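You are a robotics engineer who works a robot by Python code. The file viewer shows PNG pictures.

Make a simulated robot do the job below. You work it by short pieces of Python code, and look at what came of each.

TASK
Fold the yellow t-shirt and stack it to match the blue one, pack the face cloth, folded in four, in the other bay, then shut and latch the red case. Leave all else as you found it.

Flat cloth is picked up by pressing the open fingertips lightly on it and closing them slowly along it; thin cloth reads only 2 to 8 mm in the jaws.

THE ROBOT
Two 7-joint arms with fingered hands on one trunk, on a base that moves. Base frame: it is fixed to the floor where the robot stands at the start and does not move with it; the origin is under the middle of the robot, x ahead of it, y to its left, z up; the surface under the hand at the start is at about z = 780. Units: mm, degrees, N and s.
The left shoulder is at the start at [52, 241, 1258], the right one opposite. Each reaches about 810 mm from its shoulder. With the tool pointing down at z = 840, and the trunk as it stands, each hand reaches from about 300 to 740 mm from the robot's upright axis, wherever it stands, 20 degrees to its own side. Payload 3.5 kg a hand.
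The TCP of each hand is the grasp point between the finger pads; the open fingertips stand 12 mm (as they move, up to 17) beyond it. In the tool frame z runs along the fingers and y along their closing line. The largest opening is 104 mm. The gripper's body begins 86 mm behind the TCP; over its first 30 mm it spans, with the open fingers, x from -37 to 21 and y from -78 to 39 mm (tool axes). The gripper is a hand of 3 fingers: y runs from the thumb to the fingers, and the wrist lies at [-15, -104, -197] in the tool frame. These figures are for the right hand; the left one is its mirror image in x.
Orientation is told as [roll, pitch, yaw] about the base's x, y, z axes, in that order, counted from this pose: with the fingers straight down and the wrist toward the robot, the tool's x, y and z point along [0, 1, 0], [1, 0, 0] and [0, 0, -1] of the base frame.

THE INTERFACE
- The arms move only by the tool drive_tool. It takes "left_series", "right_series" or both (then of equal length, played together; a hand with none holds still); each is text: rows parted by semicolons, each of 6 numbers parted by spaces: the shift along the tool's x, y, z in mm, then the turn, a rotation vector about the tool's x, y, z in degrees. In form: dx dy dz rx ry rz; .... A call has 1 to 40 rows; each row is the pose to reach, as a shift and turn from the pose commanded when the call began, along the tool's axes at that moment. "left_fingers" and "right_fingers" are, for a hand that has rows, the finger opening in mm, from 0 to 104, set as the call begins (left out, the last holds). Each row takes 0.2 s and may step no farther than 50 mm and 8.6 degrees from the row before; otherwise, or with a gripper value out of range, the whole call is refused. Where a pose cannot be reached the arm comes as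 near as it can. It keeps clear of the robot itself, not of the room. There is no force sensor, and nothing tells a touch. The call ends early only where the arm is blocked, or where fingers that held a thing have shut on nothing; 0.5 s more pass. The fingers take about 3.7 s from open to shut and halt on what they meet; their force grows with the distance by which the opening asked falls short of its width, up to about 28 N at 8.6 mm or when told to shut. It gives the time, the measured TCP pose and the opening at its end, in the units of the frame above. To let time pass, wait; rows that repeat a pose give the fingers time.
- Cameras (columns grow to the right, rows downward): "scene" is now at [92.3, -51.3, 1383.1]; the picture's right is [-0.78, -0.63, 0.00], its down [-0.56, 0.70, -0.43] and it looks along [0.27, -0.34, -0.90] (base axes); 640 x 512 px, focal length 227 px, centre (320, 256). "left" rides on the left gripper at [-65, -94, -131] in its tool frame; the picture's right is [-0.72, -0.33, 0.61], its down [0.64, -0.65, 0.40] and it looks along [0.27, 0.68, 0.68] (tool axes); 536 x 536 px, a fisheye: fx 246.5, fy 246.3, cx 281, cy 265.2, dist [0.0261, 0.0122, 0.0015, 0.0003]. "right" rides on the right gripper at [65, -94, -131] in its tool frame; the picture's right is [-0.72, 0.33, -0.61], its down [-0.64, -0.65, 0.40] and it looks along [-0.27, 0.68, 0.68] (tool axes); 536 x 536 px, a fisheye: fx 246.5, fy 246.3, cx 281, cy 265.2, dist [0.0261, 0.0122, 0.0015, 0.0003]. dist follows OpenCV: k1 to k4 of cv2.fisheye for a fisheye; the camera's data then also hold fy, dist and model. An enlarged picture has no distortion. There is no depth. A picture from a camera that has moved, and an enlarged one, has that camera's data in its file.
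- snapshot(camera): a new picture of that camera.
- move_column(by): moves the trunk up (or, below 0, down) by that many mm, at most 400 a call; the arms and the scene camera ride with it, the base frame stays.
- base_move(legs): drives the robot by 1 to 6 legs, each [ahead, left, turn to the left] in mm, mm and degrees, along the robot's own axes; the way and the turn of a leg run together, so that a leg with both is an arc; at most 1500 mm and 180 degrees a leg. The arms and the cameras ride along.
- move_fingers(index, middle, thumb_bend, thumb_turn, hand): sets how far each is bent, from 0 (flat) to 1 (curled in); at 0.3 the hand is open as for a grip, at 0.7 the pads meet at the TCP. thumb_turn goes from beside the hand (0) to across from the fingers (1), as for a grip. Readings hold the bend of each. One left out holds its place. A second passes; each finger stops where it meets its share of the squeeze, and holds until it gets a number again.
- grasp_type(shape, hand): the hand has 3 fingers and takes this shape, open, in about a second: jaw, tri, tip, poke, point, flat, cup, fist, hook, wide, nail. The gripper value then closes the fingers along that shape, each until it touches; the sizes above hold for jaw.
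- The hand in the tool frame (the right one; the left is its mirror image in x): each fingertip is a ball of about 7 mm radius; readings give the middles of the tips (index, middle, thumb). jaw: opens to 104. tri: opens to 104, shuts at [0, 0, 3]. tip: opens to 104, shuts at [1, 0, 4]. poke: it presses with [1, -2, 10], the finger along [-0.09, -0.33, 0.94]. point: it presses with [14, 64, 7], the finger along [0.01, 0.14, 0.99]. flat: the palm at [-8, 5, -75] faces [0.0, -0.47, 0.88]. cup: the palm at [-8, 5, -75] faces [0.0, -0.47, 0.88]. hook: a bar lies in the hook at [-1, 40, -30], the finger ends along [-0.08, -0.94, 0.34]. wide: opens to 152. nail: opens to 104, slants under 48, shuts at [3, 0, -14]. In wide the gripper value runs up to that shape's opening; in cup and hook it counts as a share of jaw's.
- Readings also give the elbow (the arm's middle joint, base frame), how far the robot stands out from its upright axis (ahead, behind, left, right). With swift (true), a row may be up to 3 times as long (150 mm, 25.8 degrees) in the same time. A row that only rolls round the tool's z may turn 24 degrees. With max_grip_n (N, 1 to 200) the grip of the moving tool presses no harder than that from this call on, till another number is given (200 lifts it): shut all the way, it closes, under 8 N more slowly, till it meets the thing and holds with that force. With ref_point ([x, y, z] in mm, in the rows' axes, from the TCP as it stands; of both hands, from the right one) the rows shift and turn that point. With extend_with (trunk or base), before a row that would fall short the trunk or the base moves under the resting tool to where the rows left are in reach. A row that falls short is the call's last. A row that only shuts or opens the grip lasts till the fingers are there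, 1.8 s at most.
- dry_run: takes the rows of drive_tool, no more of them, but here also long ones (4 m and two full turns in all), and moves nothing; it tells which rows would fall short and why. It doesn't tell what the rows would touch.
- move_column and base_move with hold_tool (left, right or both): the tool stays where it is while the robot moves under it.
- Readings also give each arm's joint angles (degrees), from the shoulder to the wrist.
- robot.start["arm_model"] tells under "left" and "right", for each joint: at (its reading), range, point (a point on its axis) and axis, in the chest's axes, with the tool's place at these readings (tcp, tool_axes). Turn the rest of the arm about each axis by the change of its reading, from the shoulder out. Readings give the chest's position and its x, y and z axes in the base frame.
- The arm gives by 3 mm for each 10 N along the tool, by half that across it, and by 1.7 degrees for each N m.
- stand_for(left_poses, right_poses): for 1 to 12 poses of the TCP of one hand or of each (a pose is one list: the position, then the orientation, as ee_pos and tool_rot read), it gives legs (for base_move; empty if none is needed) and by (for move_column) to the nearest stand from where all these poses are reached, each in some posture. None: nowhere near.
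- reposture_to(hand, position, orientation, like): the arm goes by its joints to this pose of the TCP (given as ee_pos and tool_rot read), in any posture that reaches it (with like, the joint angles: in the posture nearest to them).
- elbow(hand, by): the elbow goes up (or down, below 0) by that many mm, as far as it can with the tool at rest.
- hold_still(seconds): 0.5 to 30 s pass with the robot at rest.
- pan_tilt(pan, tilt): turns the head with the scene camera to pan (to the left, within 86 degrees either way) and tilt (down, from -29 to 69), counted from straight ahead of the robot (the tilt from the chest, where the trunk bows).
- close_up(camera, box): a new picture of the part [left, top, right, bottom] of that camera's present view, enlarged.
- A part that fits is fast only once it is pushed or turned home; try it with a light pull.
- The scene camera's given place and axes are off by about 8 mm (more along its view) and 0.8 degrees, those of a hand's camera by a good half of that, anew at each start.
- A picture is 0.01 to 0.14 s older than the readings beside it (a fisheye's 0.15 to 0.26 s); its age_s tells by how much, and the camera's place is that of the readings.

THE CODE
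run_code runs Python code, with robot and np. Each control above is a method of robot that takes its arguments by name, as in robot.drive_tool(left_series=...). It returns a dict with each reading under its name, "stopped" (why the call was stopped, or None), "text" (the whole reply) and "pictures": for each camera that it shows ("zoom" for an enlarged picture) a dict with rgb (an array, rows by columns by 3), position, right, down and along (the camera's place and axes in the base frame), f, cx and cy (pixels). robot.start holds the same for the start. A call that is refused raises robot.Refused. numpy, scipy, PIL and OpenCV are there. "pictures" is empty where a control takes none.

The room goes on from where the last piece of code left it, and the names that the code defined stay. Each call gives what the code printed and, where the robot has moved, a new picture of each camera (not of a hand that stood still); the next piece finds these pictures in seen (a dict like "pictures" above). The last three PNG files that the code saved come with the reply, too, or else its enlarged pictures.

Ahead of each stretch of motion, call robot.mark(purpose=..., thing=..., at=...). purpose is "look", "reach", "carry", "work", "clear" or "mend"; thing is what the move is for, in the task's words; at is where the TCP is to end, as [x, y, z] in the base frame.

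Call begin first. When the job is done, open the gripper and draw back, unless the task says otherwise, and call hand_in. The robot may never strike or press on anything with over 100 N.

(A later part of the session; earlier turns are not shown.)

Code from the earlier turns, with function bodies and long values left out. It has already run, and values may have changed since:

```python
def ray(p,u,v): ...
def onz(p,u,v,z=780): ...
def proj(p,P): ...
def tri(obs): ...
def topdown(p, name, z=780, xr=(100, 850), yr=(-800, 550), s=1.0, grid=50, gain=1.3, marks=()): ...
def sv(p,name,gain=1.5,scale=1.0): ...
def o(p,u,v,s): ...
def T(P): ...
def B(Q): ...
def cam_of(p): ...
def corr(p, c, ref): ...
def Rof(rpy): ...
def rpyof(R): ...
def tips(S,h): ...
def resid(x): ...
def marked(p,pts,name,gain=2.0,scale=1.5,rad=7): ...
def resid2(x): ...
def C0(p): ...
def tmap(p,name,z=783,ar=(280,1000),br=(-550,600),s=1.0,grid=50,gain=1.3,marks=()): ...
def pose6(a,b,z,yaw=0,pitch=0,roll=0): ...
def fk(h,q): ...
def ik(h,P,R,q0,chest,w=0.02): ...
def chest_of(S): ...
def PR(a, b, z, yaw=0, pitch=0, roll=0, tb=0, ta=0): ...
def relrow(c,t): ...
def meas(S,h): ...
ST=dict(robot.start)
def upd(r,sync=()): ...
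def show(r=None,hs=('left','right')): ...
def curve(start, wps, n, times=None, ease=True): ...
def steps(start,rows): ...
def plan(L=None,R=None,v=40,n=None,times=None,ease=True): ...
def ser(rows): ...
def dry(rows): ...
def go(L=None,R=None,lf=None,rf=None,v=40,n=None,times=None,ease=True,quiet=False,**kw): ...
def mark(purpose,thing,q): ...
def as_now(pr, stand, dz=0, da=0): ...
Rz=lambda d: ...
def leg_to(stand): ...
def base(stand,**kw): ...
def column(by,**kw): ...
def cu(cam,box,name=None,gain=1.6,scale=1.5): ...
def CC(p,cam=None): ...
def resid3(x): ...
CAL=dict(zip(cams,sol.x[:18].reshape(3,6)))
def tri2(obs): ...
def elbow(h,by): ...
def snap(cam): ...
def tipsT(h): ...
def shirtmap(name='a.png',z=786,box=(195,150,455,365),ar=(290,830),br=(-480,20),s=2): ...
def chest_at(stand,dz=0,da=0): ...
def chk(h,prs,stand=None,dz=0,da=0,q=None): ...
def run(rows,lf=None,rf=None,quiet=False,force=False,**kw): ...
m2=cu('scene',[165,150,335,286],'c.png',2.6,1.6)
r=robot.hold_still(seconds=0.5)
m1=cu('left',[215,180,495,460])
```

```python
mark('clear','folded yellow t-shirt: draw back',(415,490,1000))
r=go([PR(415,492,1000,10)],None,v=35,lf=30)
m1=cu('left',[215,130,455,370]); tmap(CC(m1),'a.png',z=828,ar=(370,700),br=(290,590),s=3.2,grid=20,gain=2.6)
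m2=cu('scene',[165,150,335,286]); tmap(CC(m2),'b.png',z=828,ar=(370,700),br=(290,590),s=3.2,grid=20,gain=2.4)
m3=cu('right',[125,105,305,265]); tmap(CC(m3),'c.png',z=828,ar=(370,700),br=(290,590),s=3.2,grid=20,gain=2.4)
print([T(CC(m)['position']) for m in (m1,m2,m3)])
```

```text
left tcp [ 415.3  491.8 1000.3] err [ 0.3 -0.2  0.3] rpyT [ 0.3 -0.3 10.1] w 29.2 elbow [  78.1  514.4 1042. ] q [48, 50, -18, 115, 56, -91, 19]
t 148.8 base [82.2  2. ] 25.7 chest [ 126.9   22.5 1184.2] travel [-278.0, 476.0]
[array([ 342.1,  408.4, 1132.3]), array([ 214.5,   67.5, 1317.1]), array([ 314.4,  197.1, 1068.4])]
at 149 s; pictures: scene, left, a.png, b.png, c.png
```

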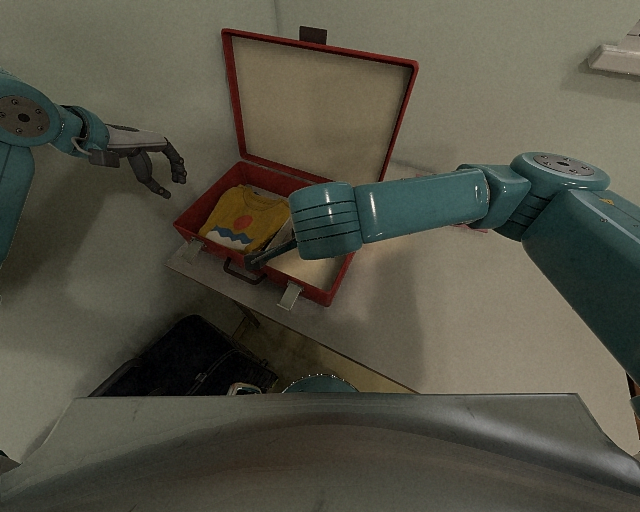

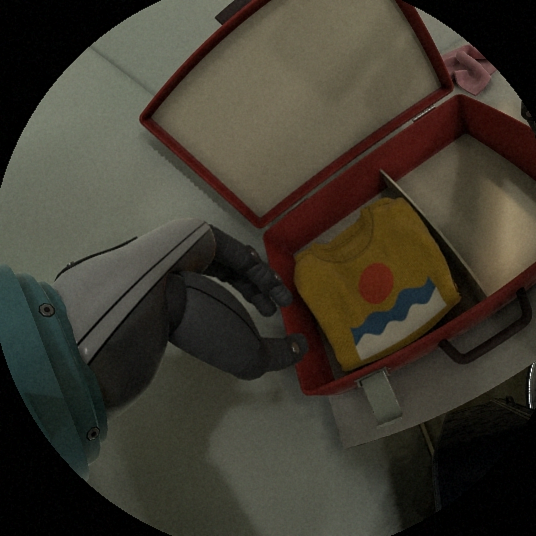

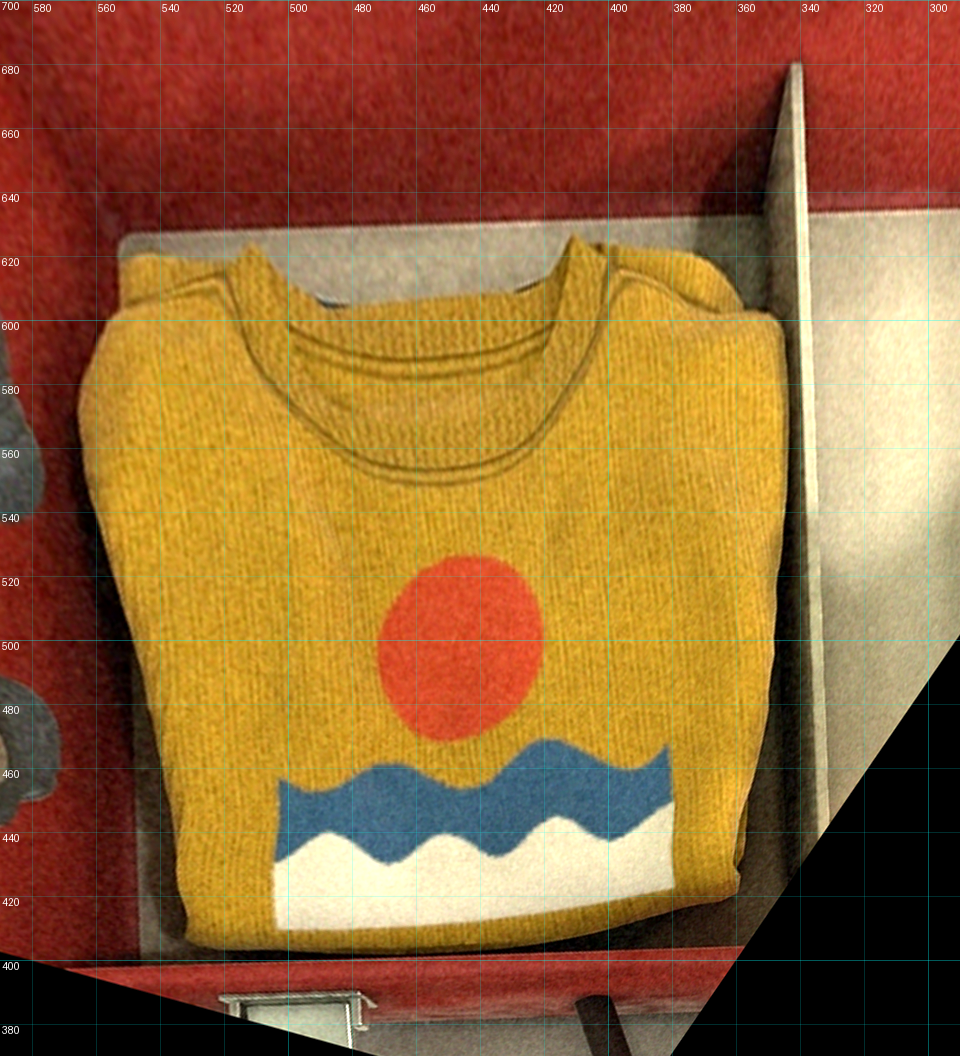

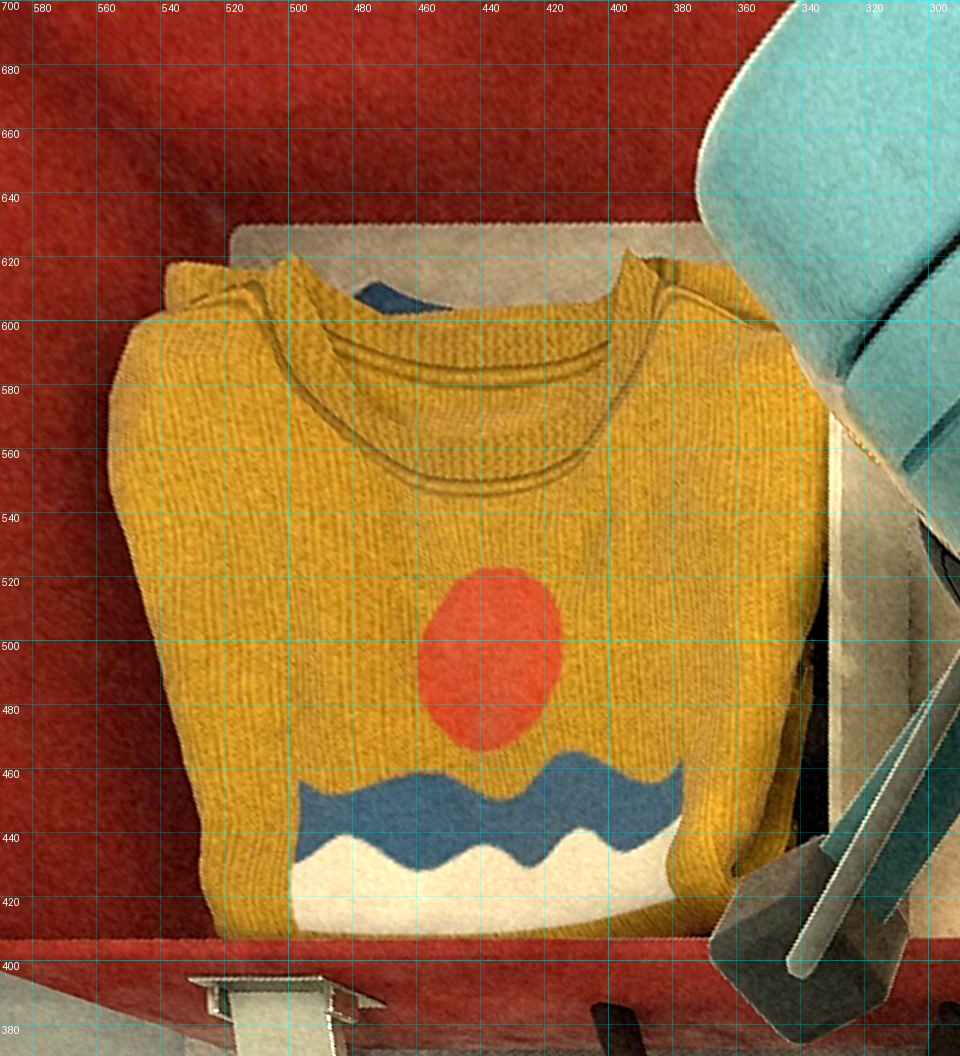

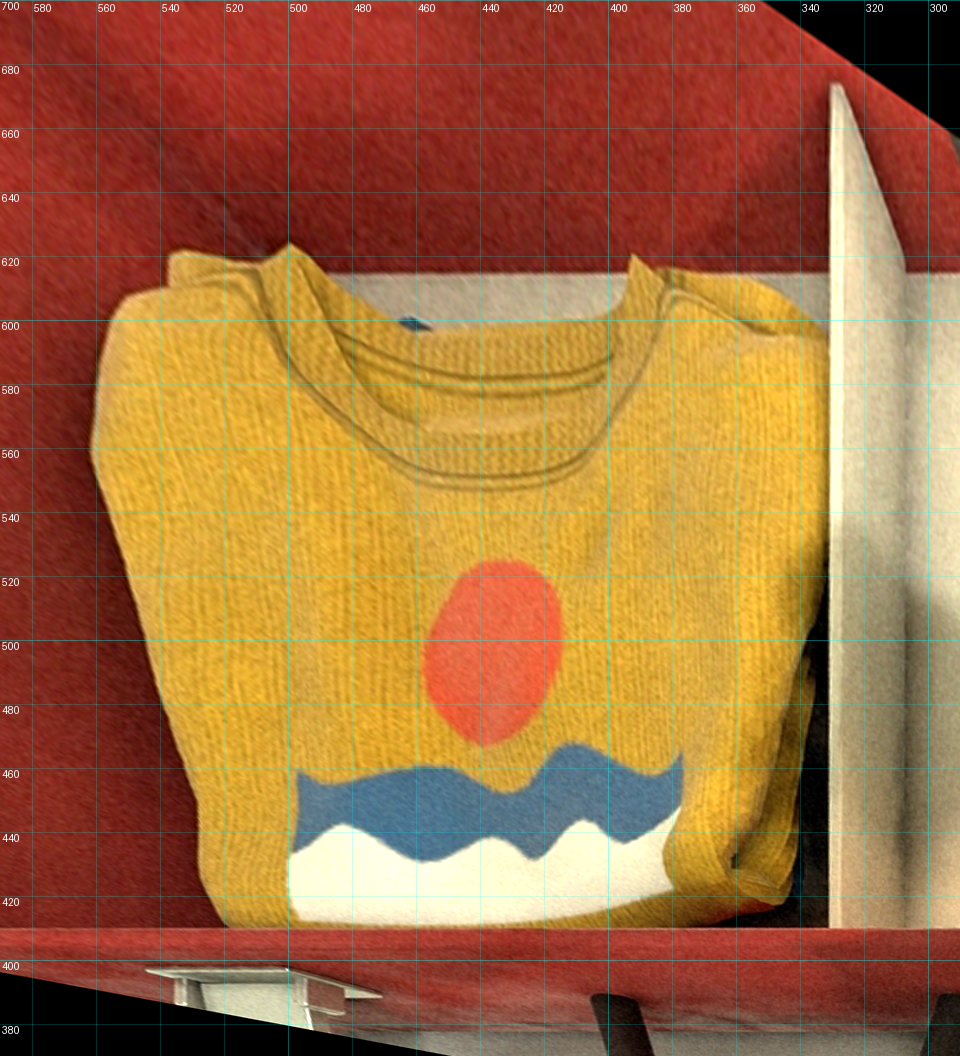

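```python
m1=cu('left',[275,175,455,355],'a.png',3.0,2)
m2=cu('scene',[195,172,295,252],'b.png',2.6,1.7)
m3=cu('right',[195,115,295,240],'c.png',2.8,2)
```

```text
at 149 s; pictures: a.png, b.png, c.png
```

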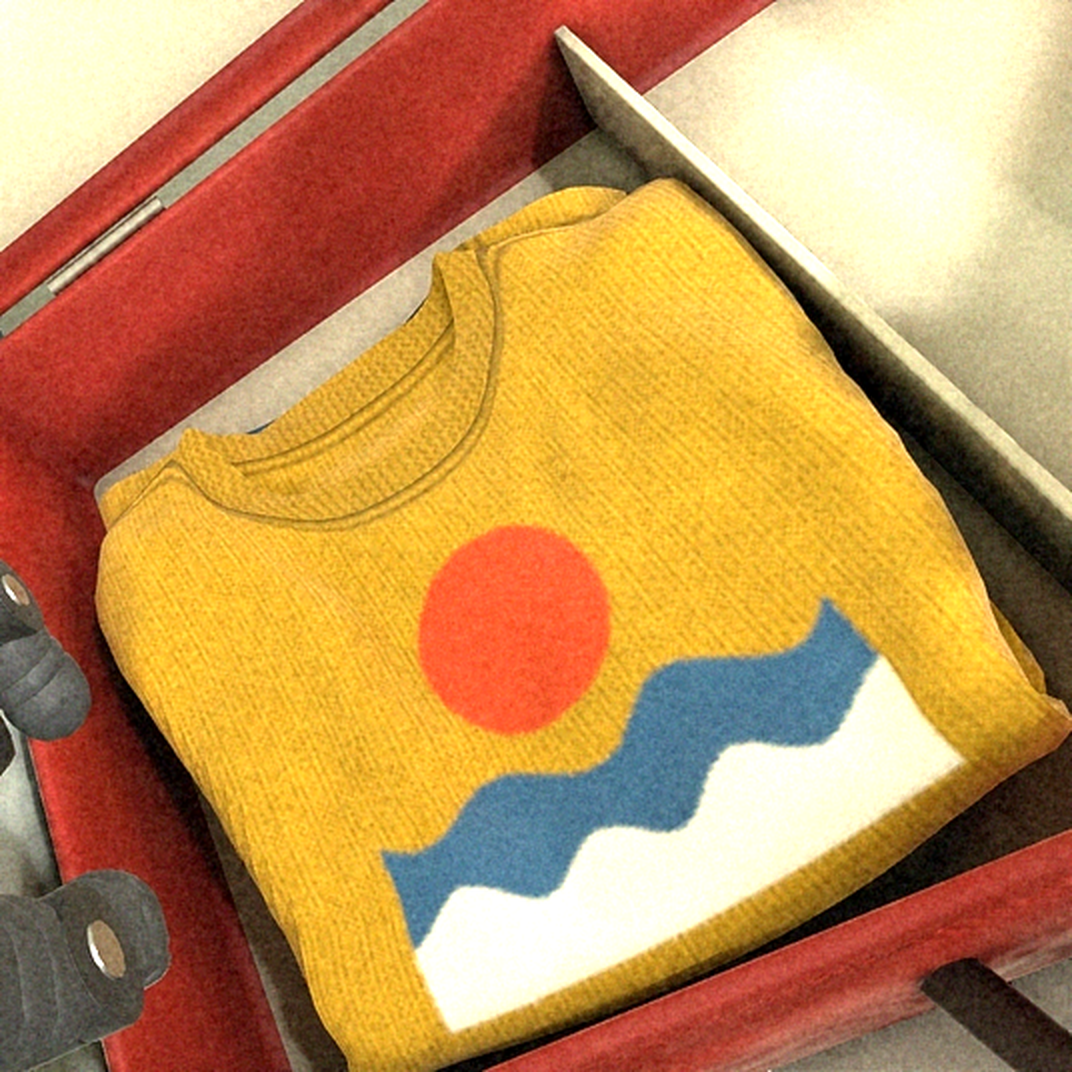

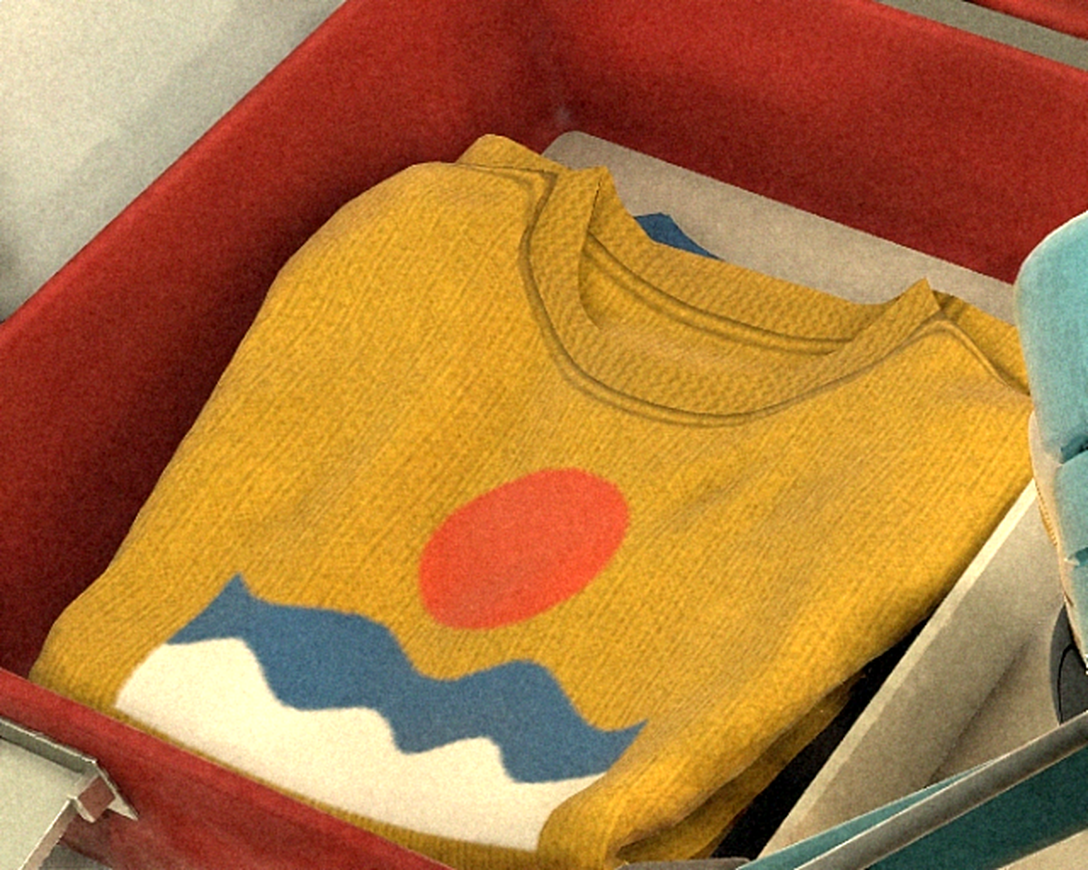

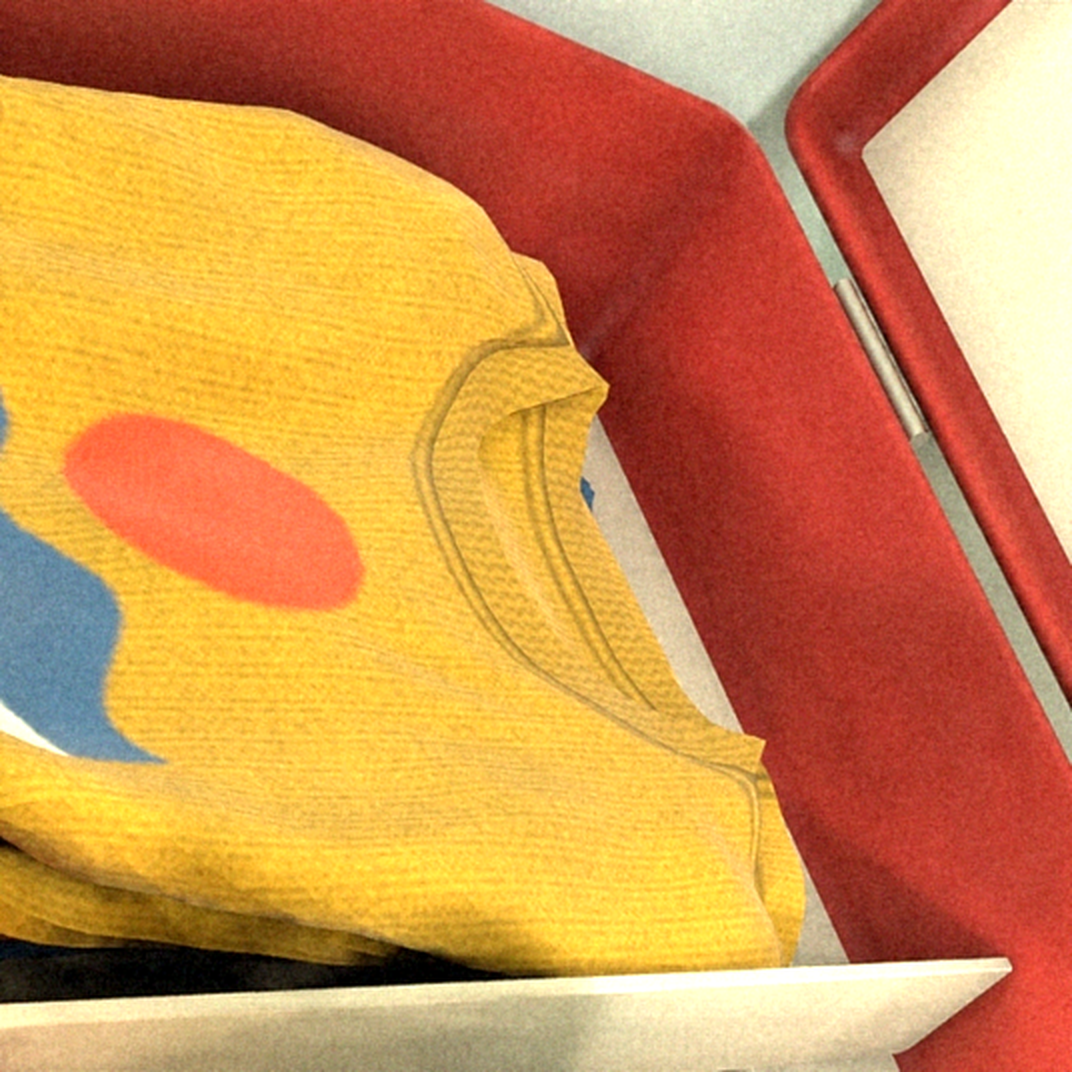

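```python
import inspect
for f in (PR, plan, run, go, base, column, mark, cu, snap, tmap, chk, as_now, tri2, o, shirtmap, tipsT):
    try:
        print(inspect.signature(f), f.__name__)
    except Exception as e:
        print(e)
show()
ps=snap('scene'); pl=snap('left'); pr_=snap('right')
from PIL import Image
Image.fromarray(ps['rgb']).resize((1280,1024),Image.LANCZOS).save('s.png')
Image.fromarray(pl['rgb']).resize((1072,1072),Image.LANCZOS).save('l.png')
Image.fromarray(pr_['rgb']).resize((1072,1072),Image.LANCZOS).save('r.png')
```

```text
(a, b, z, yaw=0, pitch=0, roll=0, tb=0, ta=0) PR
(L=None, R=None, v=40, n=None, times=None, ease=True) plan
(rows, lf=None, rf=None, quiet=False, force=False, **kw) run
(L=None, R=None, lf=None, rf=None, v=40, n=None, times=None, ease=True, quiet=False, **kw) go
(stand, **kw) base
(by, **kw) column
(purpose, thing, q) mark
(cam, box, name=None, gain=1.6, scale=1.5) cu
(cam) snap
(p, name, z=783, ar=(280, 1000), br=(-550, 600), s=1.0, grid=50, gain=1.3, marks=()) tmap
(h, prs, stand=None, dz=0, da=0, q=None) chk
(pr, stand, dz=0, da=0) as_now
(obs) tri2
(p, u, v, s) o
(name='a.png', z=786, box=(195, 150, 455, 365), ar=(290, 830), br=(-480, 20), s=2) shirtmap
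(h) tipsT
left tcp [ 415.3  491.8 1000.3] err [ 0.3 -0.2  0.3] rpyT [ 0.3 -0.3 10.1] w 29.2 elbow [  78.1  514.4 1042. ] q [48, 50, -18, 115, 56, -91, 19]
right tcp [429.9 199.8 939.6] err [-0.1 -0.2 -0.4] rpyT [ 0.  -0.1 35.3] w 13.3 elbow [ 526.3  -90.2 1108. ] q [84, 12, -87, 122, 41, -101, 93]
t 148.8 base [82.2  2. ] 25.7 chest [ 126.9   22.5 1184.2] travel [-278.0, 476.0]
at 149 s; pictures: s.png, l.png, r.png
```

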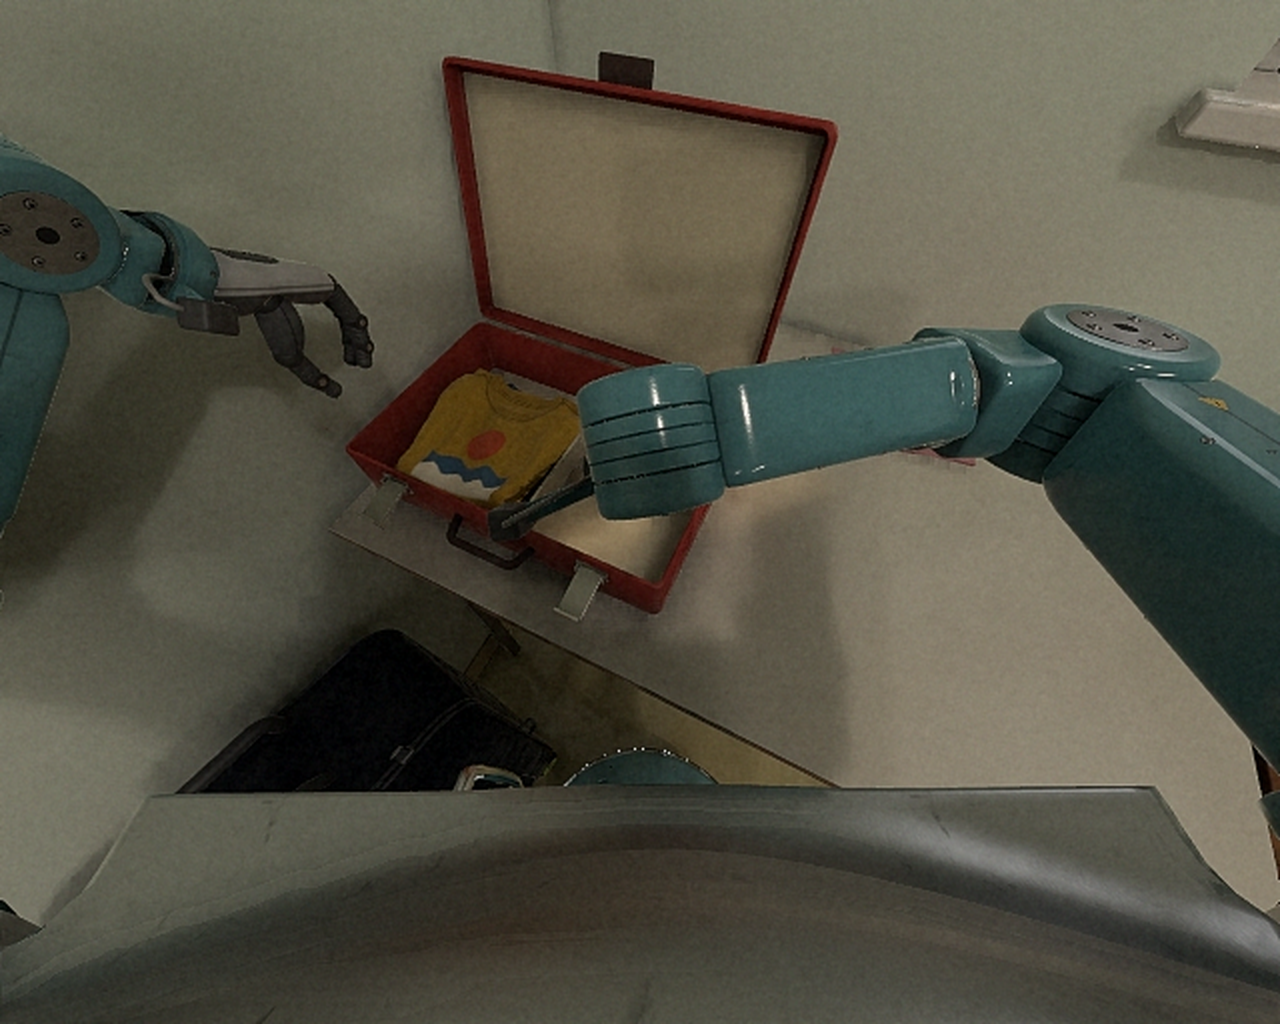

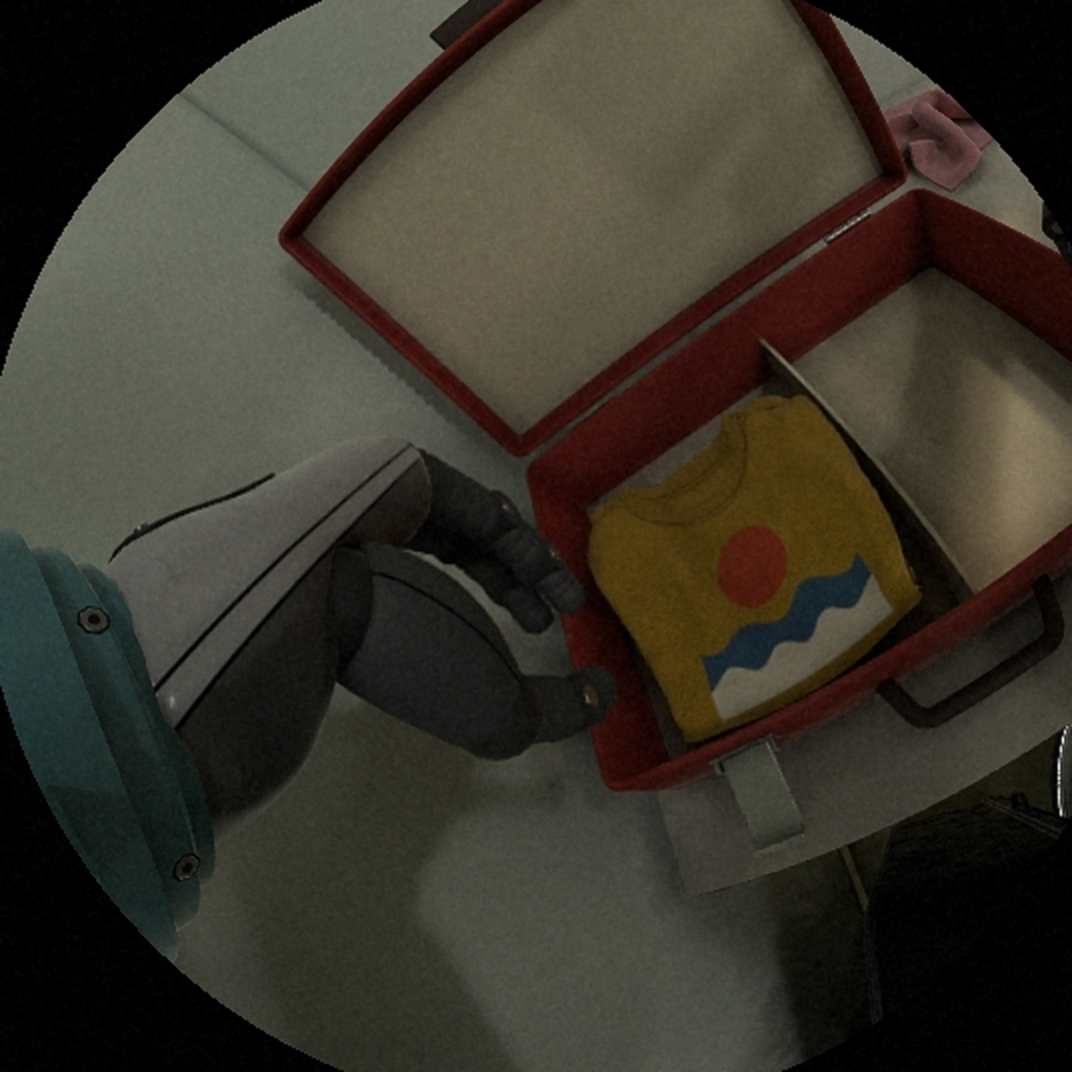

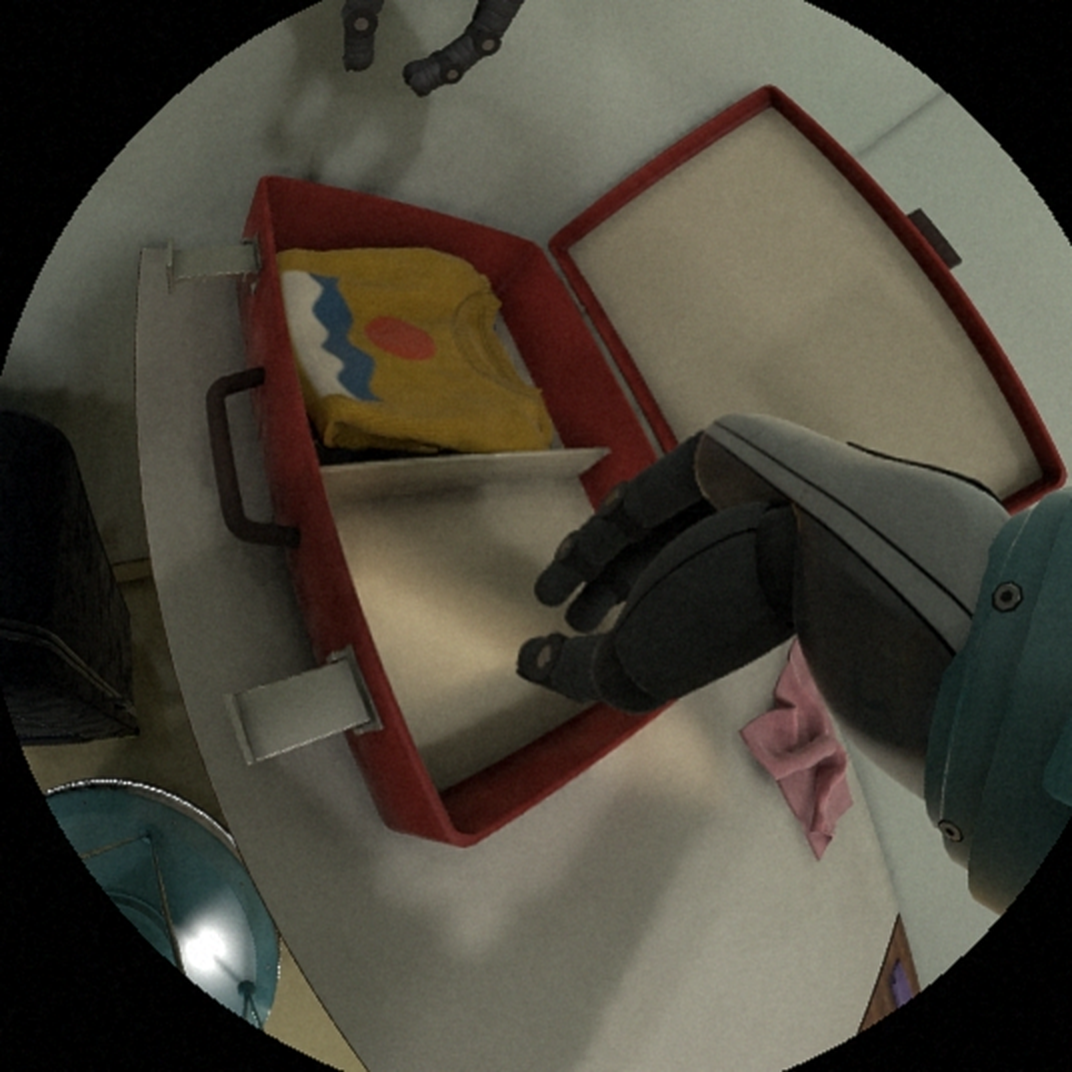

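```python
m1=cu('left',[280,185,470,385],'m1.png',gain=2.0)
m3=cu('right',[130,105,310,245],'m3.png',gain=2.0)
tmap(m1,'mt.png',z=825,ar=(380,690),br=(310,580),s=3,grid=20,gain=2.0)
```

```text
at 149 s; pictures: m1.png, m3.png, mt.png
```

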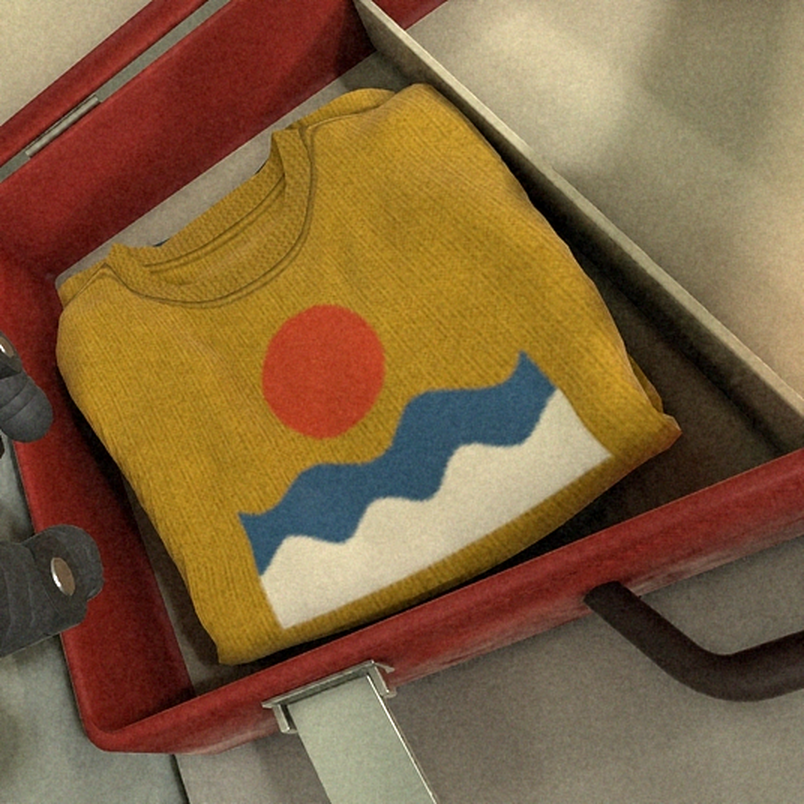

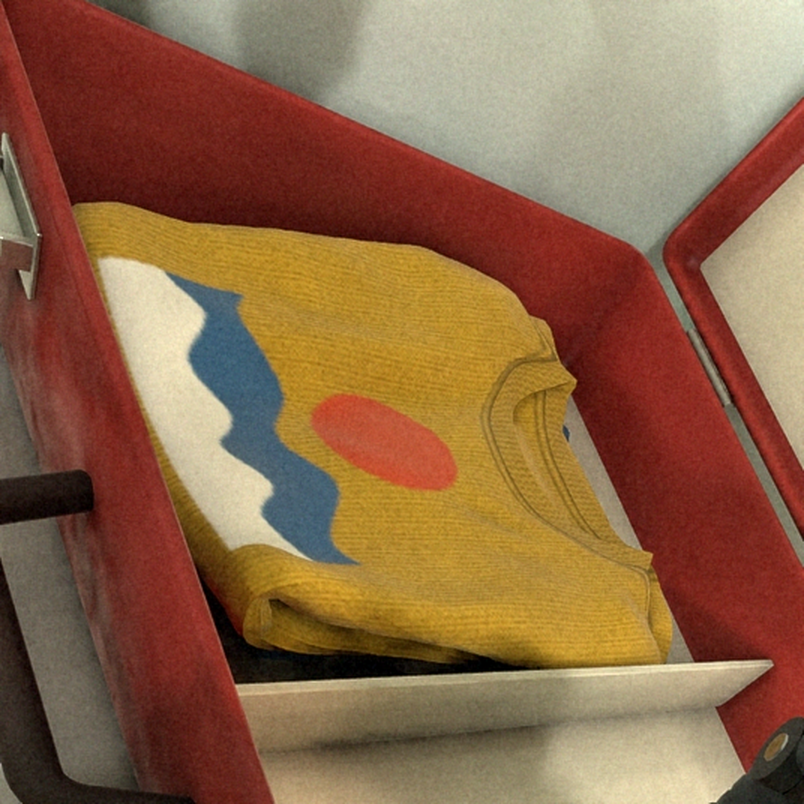

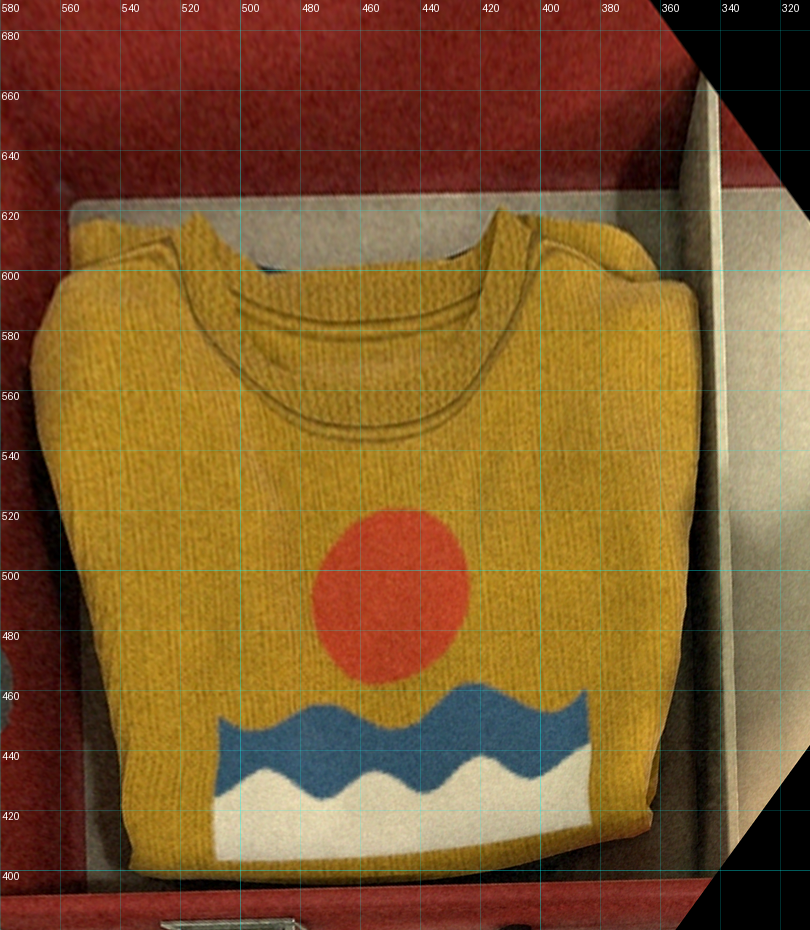

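```python
c1=CC(m1); c3=CC(m3)
tmap(c1,'mt.png',z=825,ar=(380,690),br=(310,580),s=3,grid=20,gain=2.0)
tmap(c3,'mt3.png',z=825,ar=(380,690),br=(310,580),s=3,grid=20,gain=2.0)
```

```text
at 149 s; pictures: mt.png, mt3.png
```

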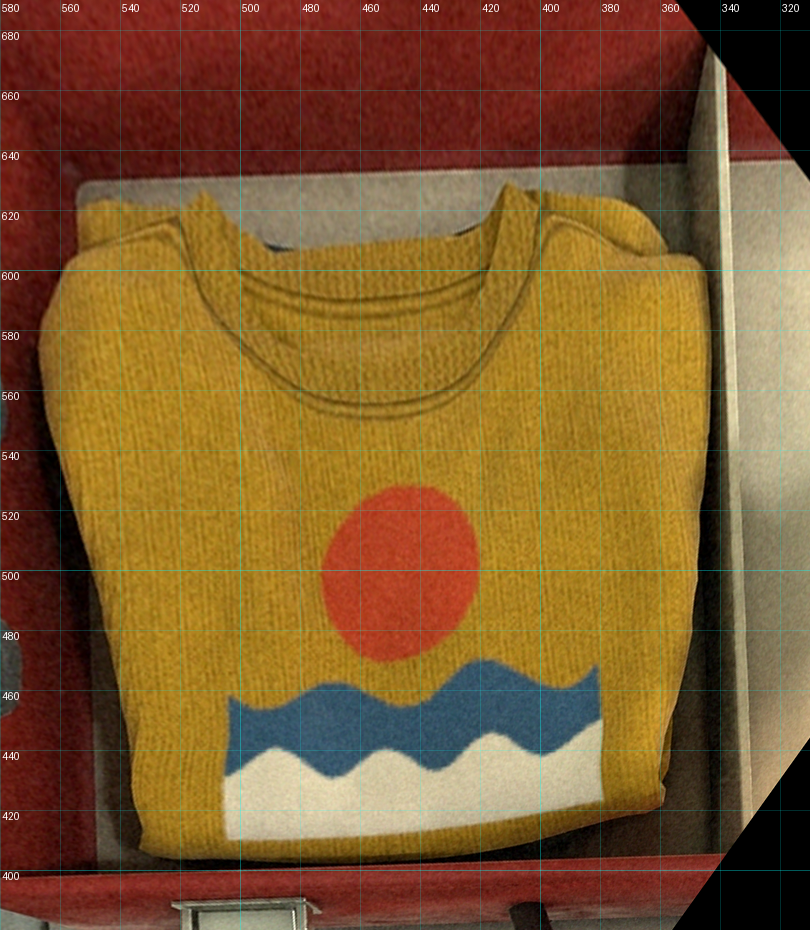

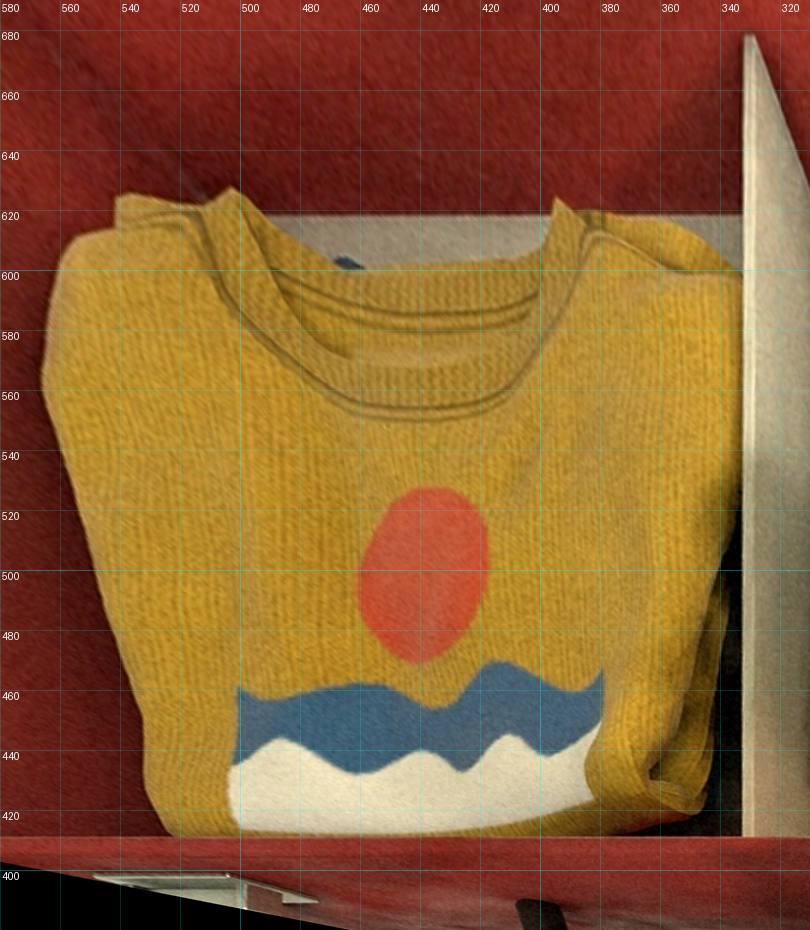

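```python
m2=cu('scene',[190,172,300,262],'m2.png',gain=2.0,scale=1.5)
print(m1['rgb'].shape,m3['rgb'].shape,m2['rgb'].shape)
for nm,(p1,p3) in dict(ltip=((118,243),(576,383)),rtip=((272,132),(652,553)),lseam=((107,270),(548,354)),rseam=((312,128),(648,578)),wave_l=((239,511),(243,295)),wave_r=((524,349),(362,564)),hem_l=((61,288),(540,317))).items():
    print(nm,tri2([o(m1,*p1,1.5),o(m3,*p3,1.5)]))
print(T(c1['position']),T(c3['position']),T(CC(m2)['position']))
tmap(CC(m2),'mt2.png',z=825,ar=(380,690),br=(310,580),s=3,grid=20,gain=2.0)
```

```text
(536, 536, 3) (536, 536, 3) (512, 640, 3)
ltip (array([636.6, 512.7, 814.4]), array([2.1, 2.1]))
rtip (array([648.7, 411.1, 804.9]), array([0.8, 0.8]))
lseam (array([619.5, 523.1, 819.2]), array([2., 2.]))
rseam (array([634.4, 393.6, 806.2]), array([1.3, 1.3]))
wave_l (array([460.9, 503.3, 822.9]), array([1.7, 1.7]))
wave_r (array([468.7, 380.1, 823.7]), array([0.1, 0.1]))
hem_l (array([631.5, 555.9, 815. ]), array([2.2, 2.2]))
[ 342.1  408.4 1132.3] [ 314.4  197.1 1068.4] [ 214.5   67.5 1317.1]
at 149 s; pictures: m2.png, mt2.png
```

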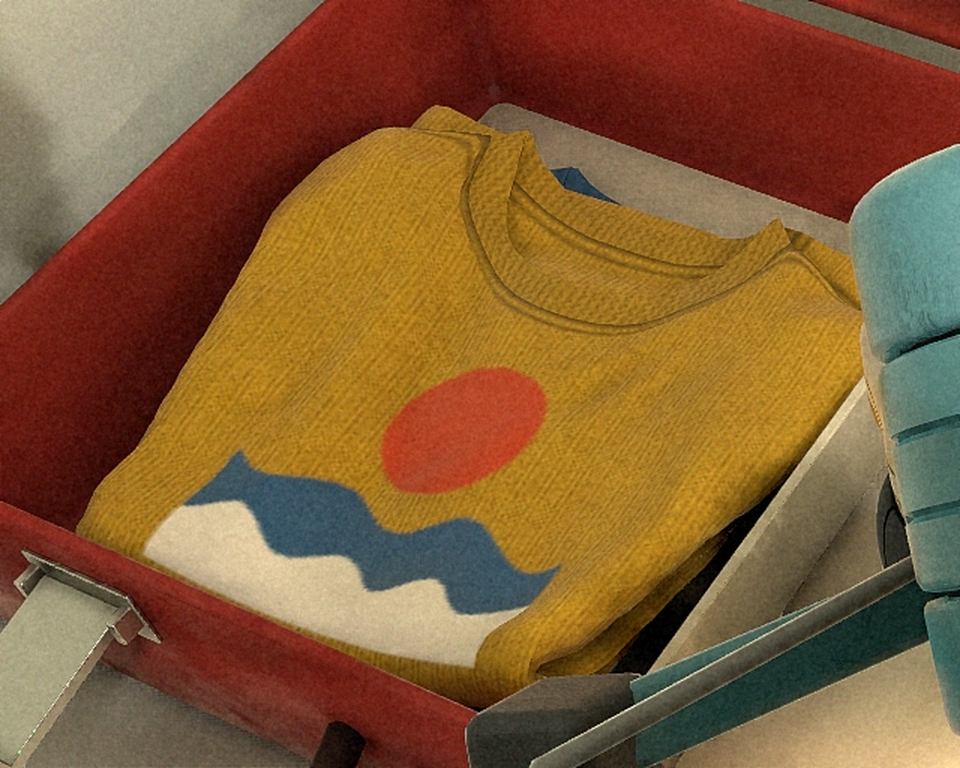

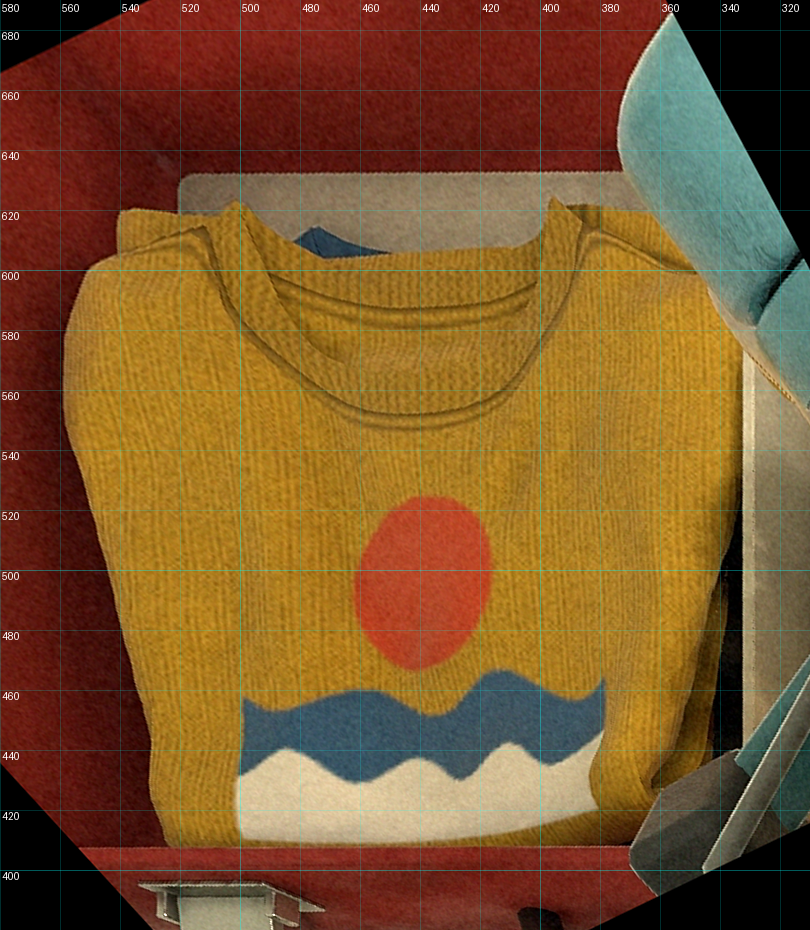

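```python
print(CAL)
pl=snap('left'); pr_=snap('right'); ps=snap('scene')
tmap(pl,'a.png',z=863,ar=(300,760),br=(90,620),s=1.8,grid=20,gain=2.0)
tmap(pr_,'b.png',z=863,ar=(300,760),br=(90,620),s=1.8,grid=20,gain=2.0)
tmap(ps,'c.png',z=863,ar=(300,760),br=(90,620),s=1.8,grid=20,gain=2.0)
```

```text
{'scene': array([-2.6, -0.3, -2.8, -0.3,  0.2, -0.1]), 'left': array([-1. , -8.8,  2.7, -0.4,  0.2, -0.4]), 'right': array([-1.1,  3.1,  0.4,  0.8,  0.2, -0.1])}
at 149 s; pictures: a.png, b.png, c.png
```

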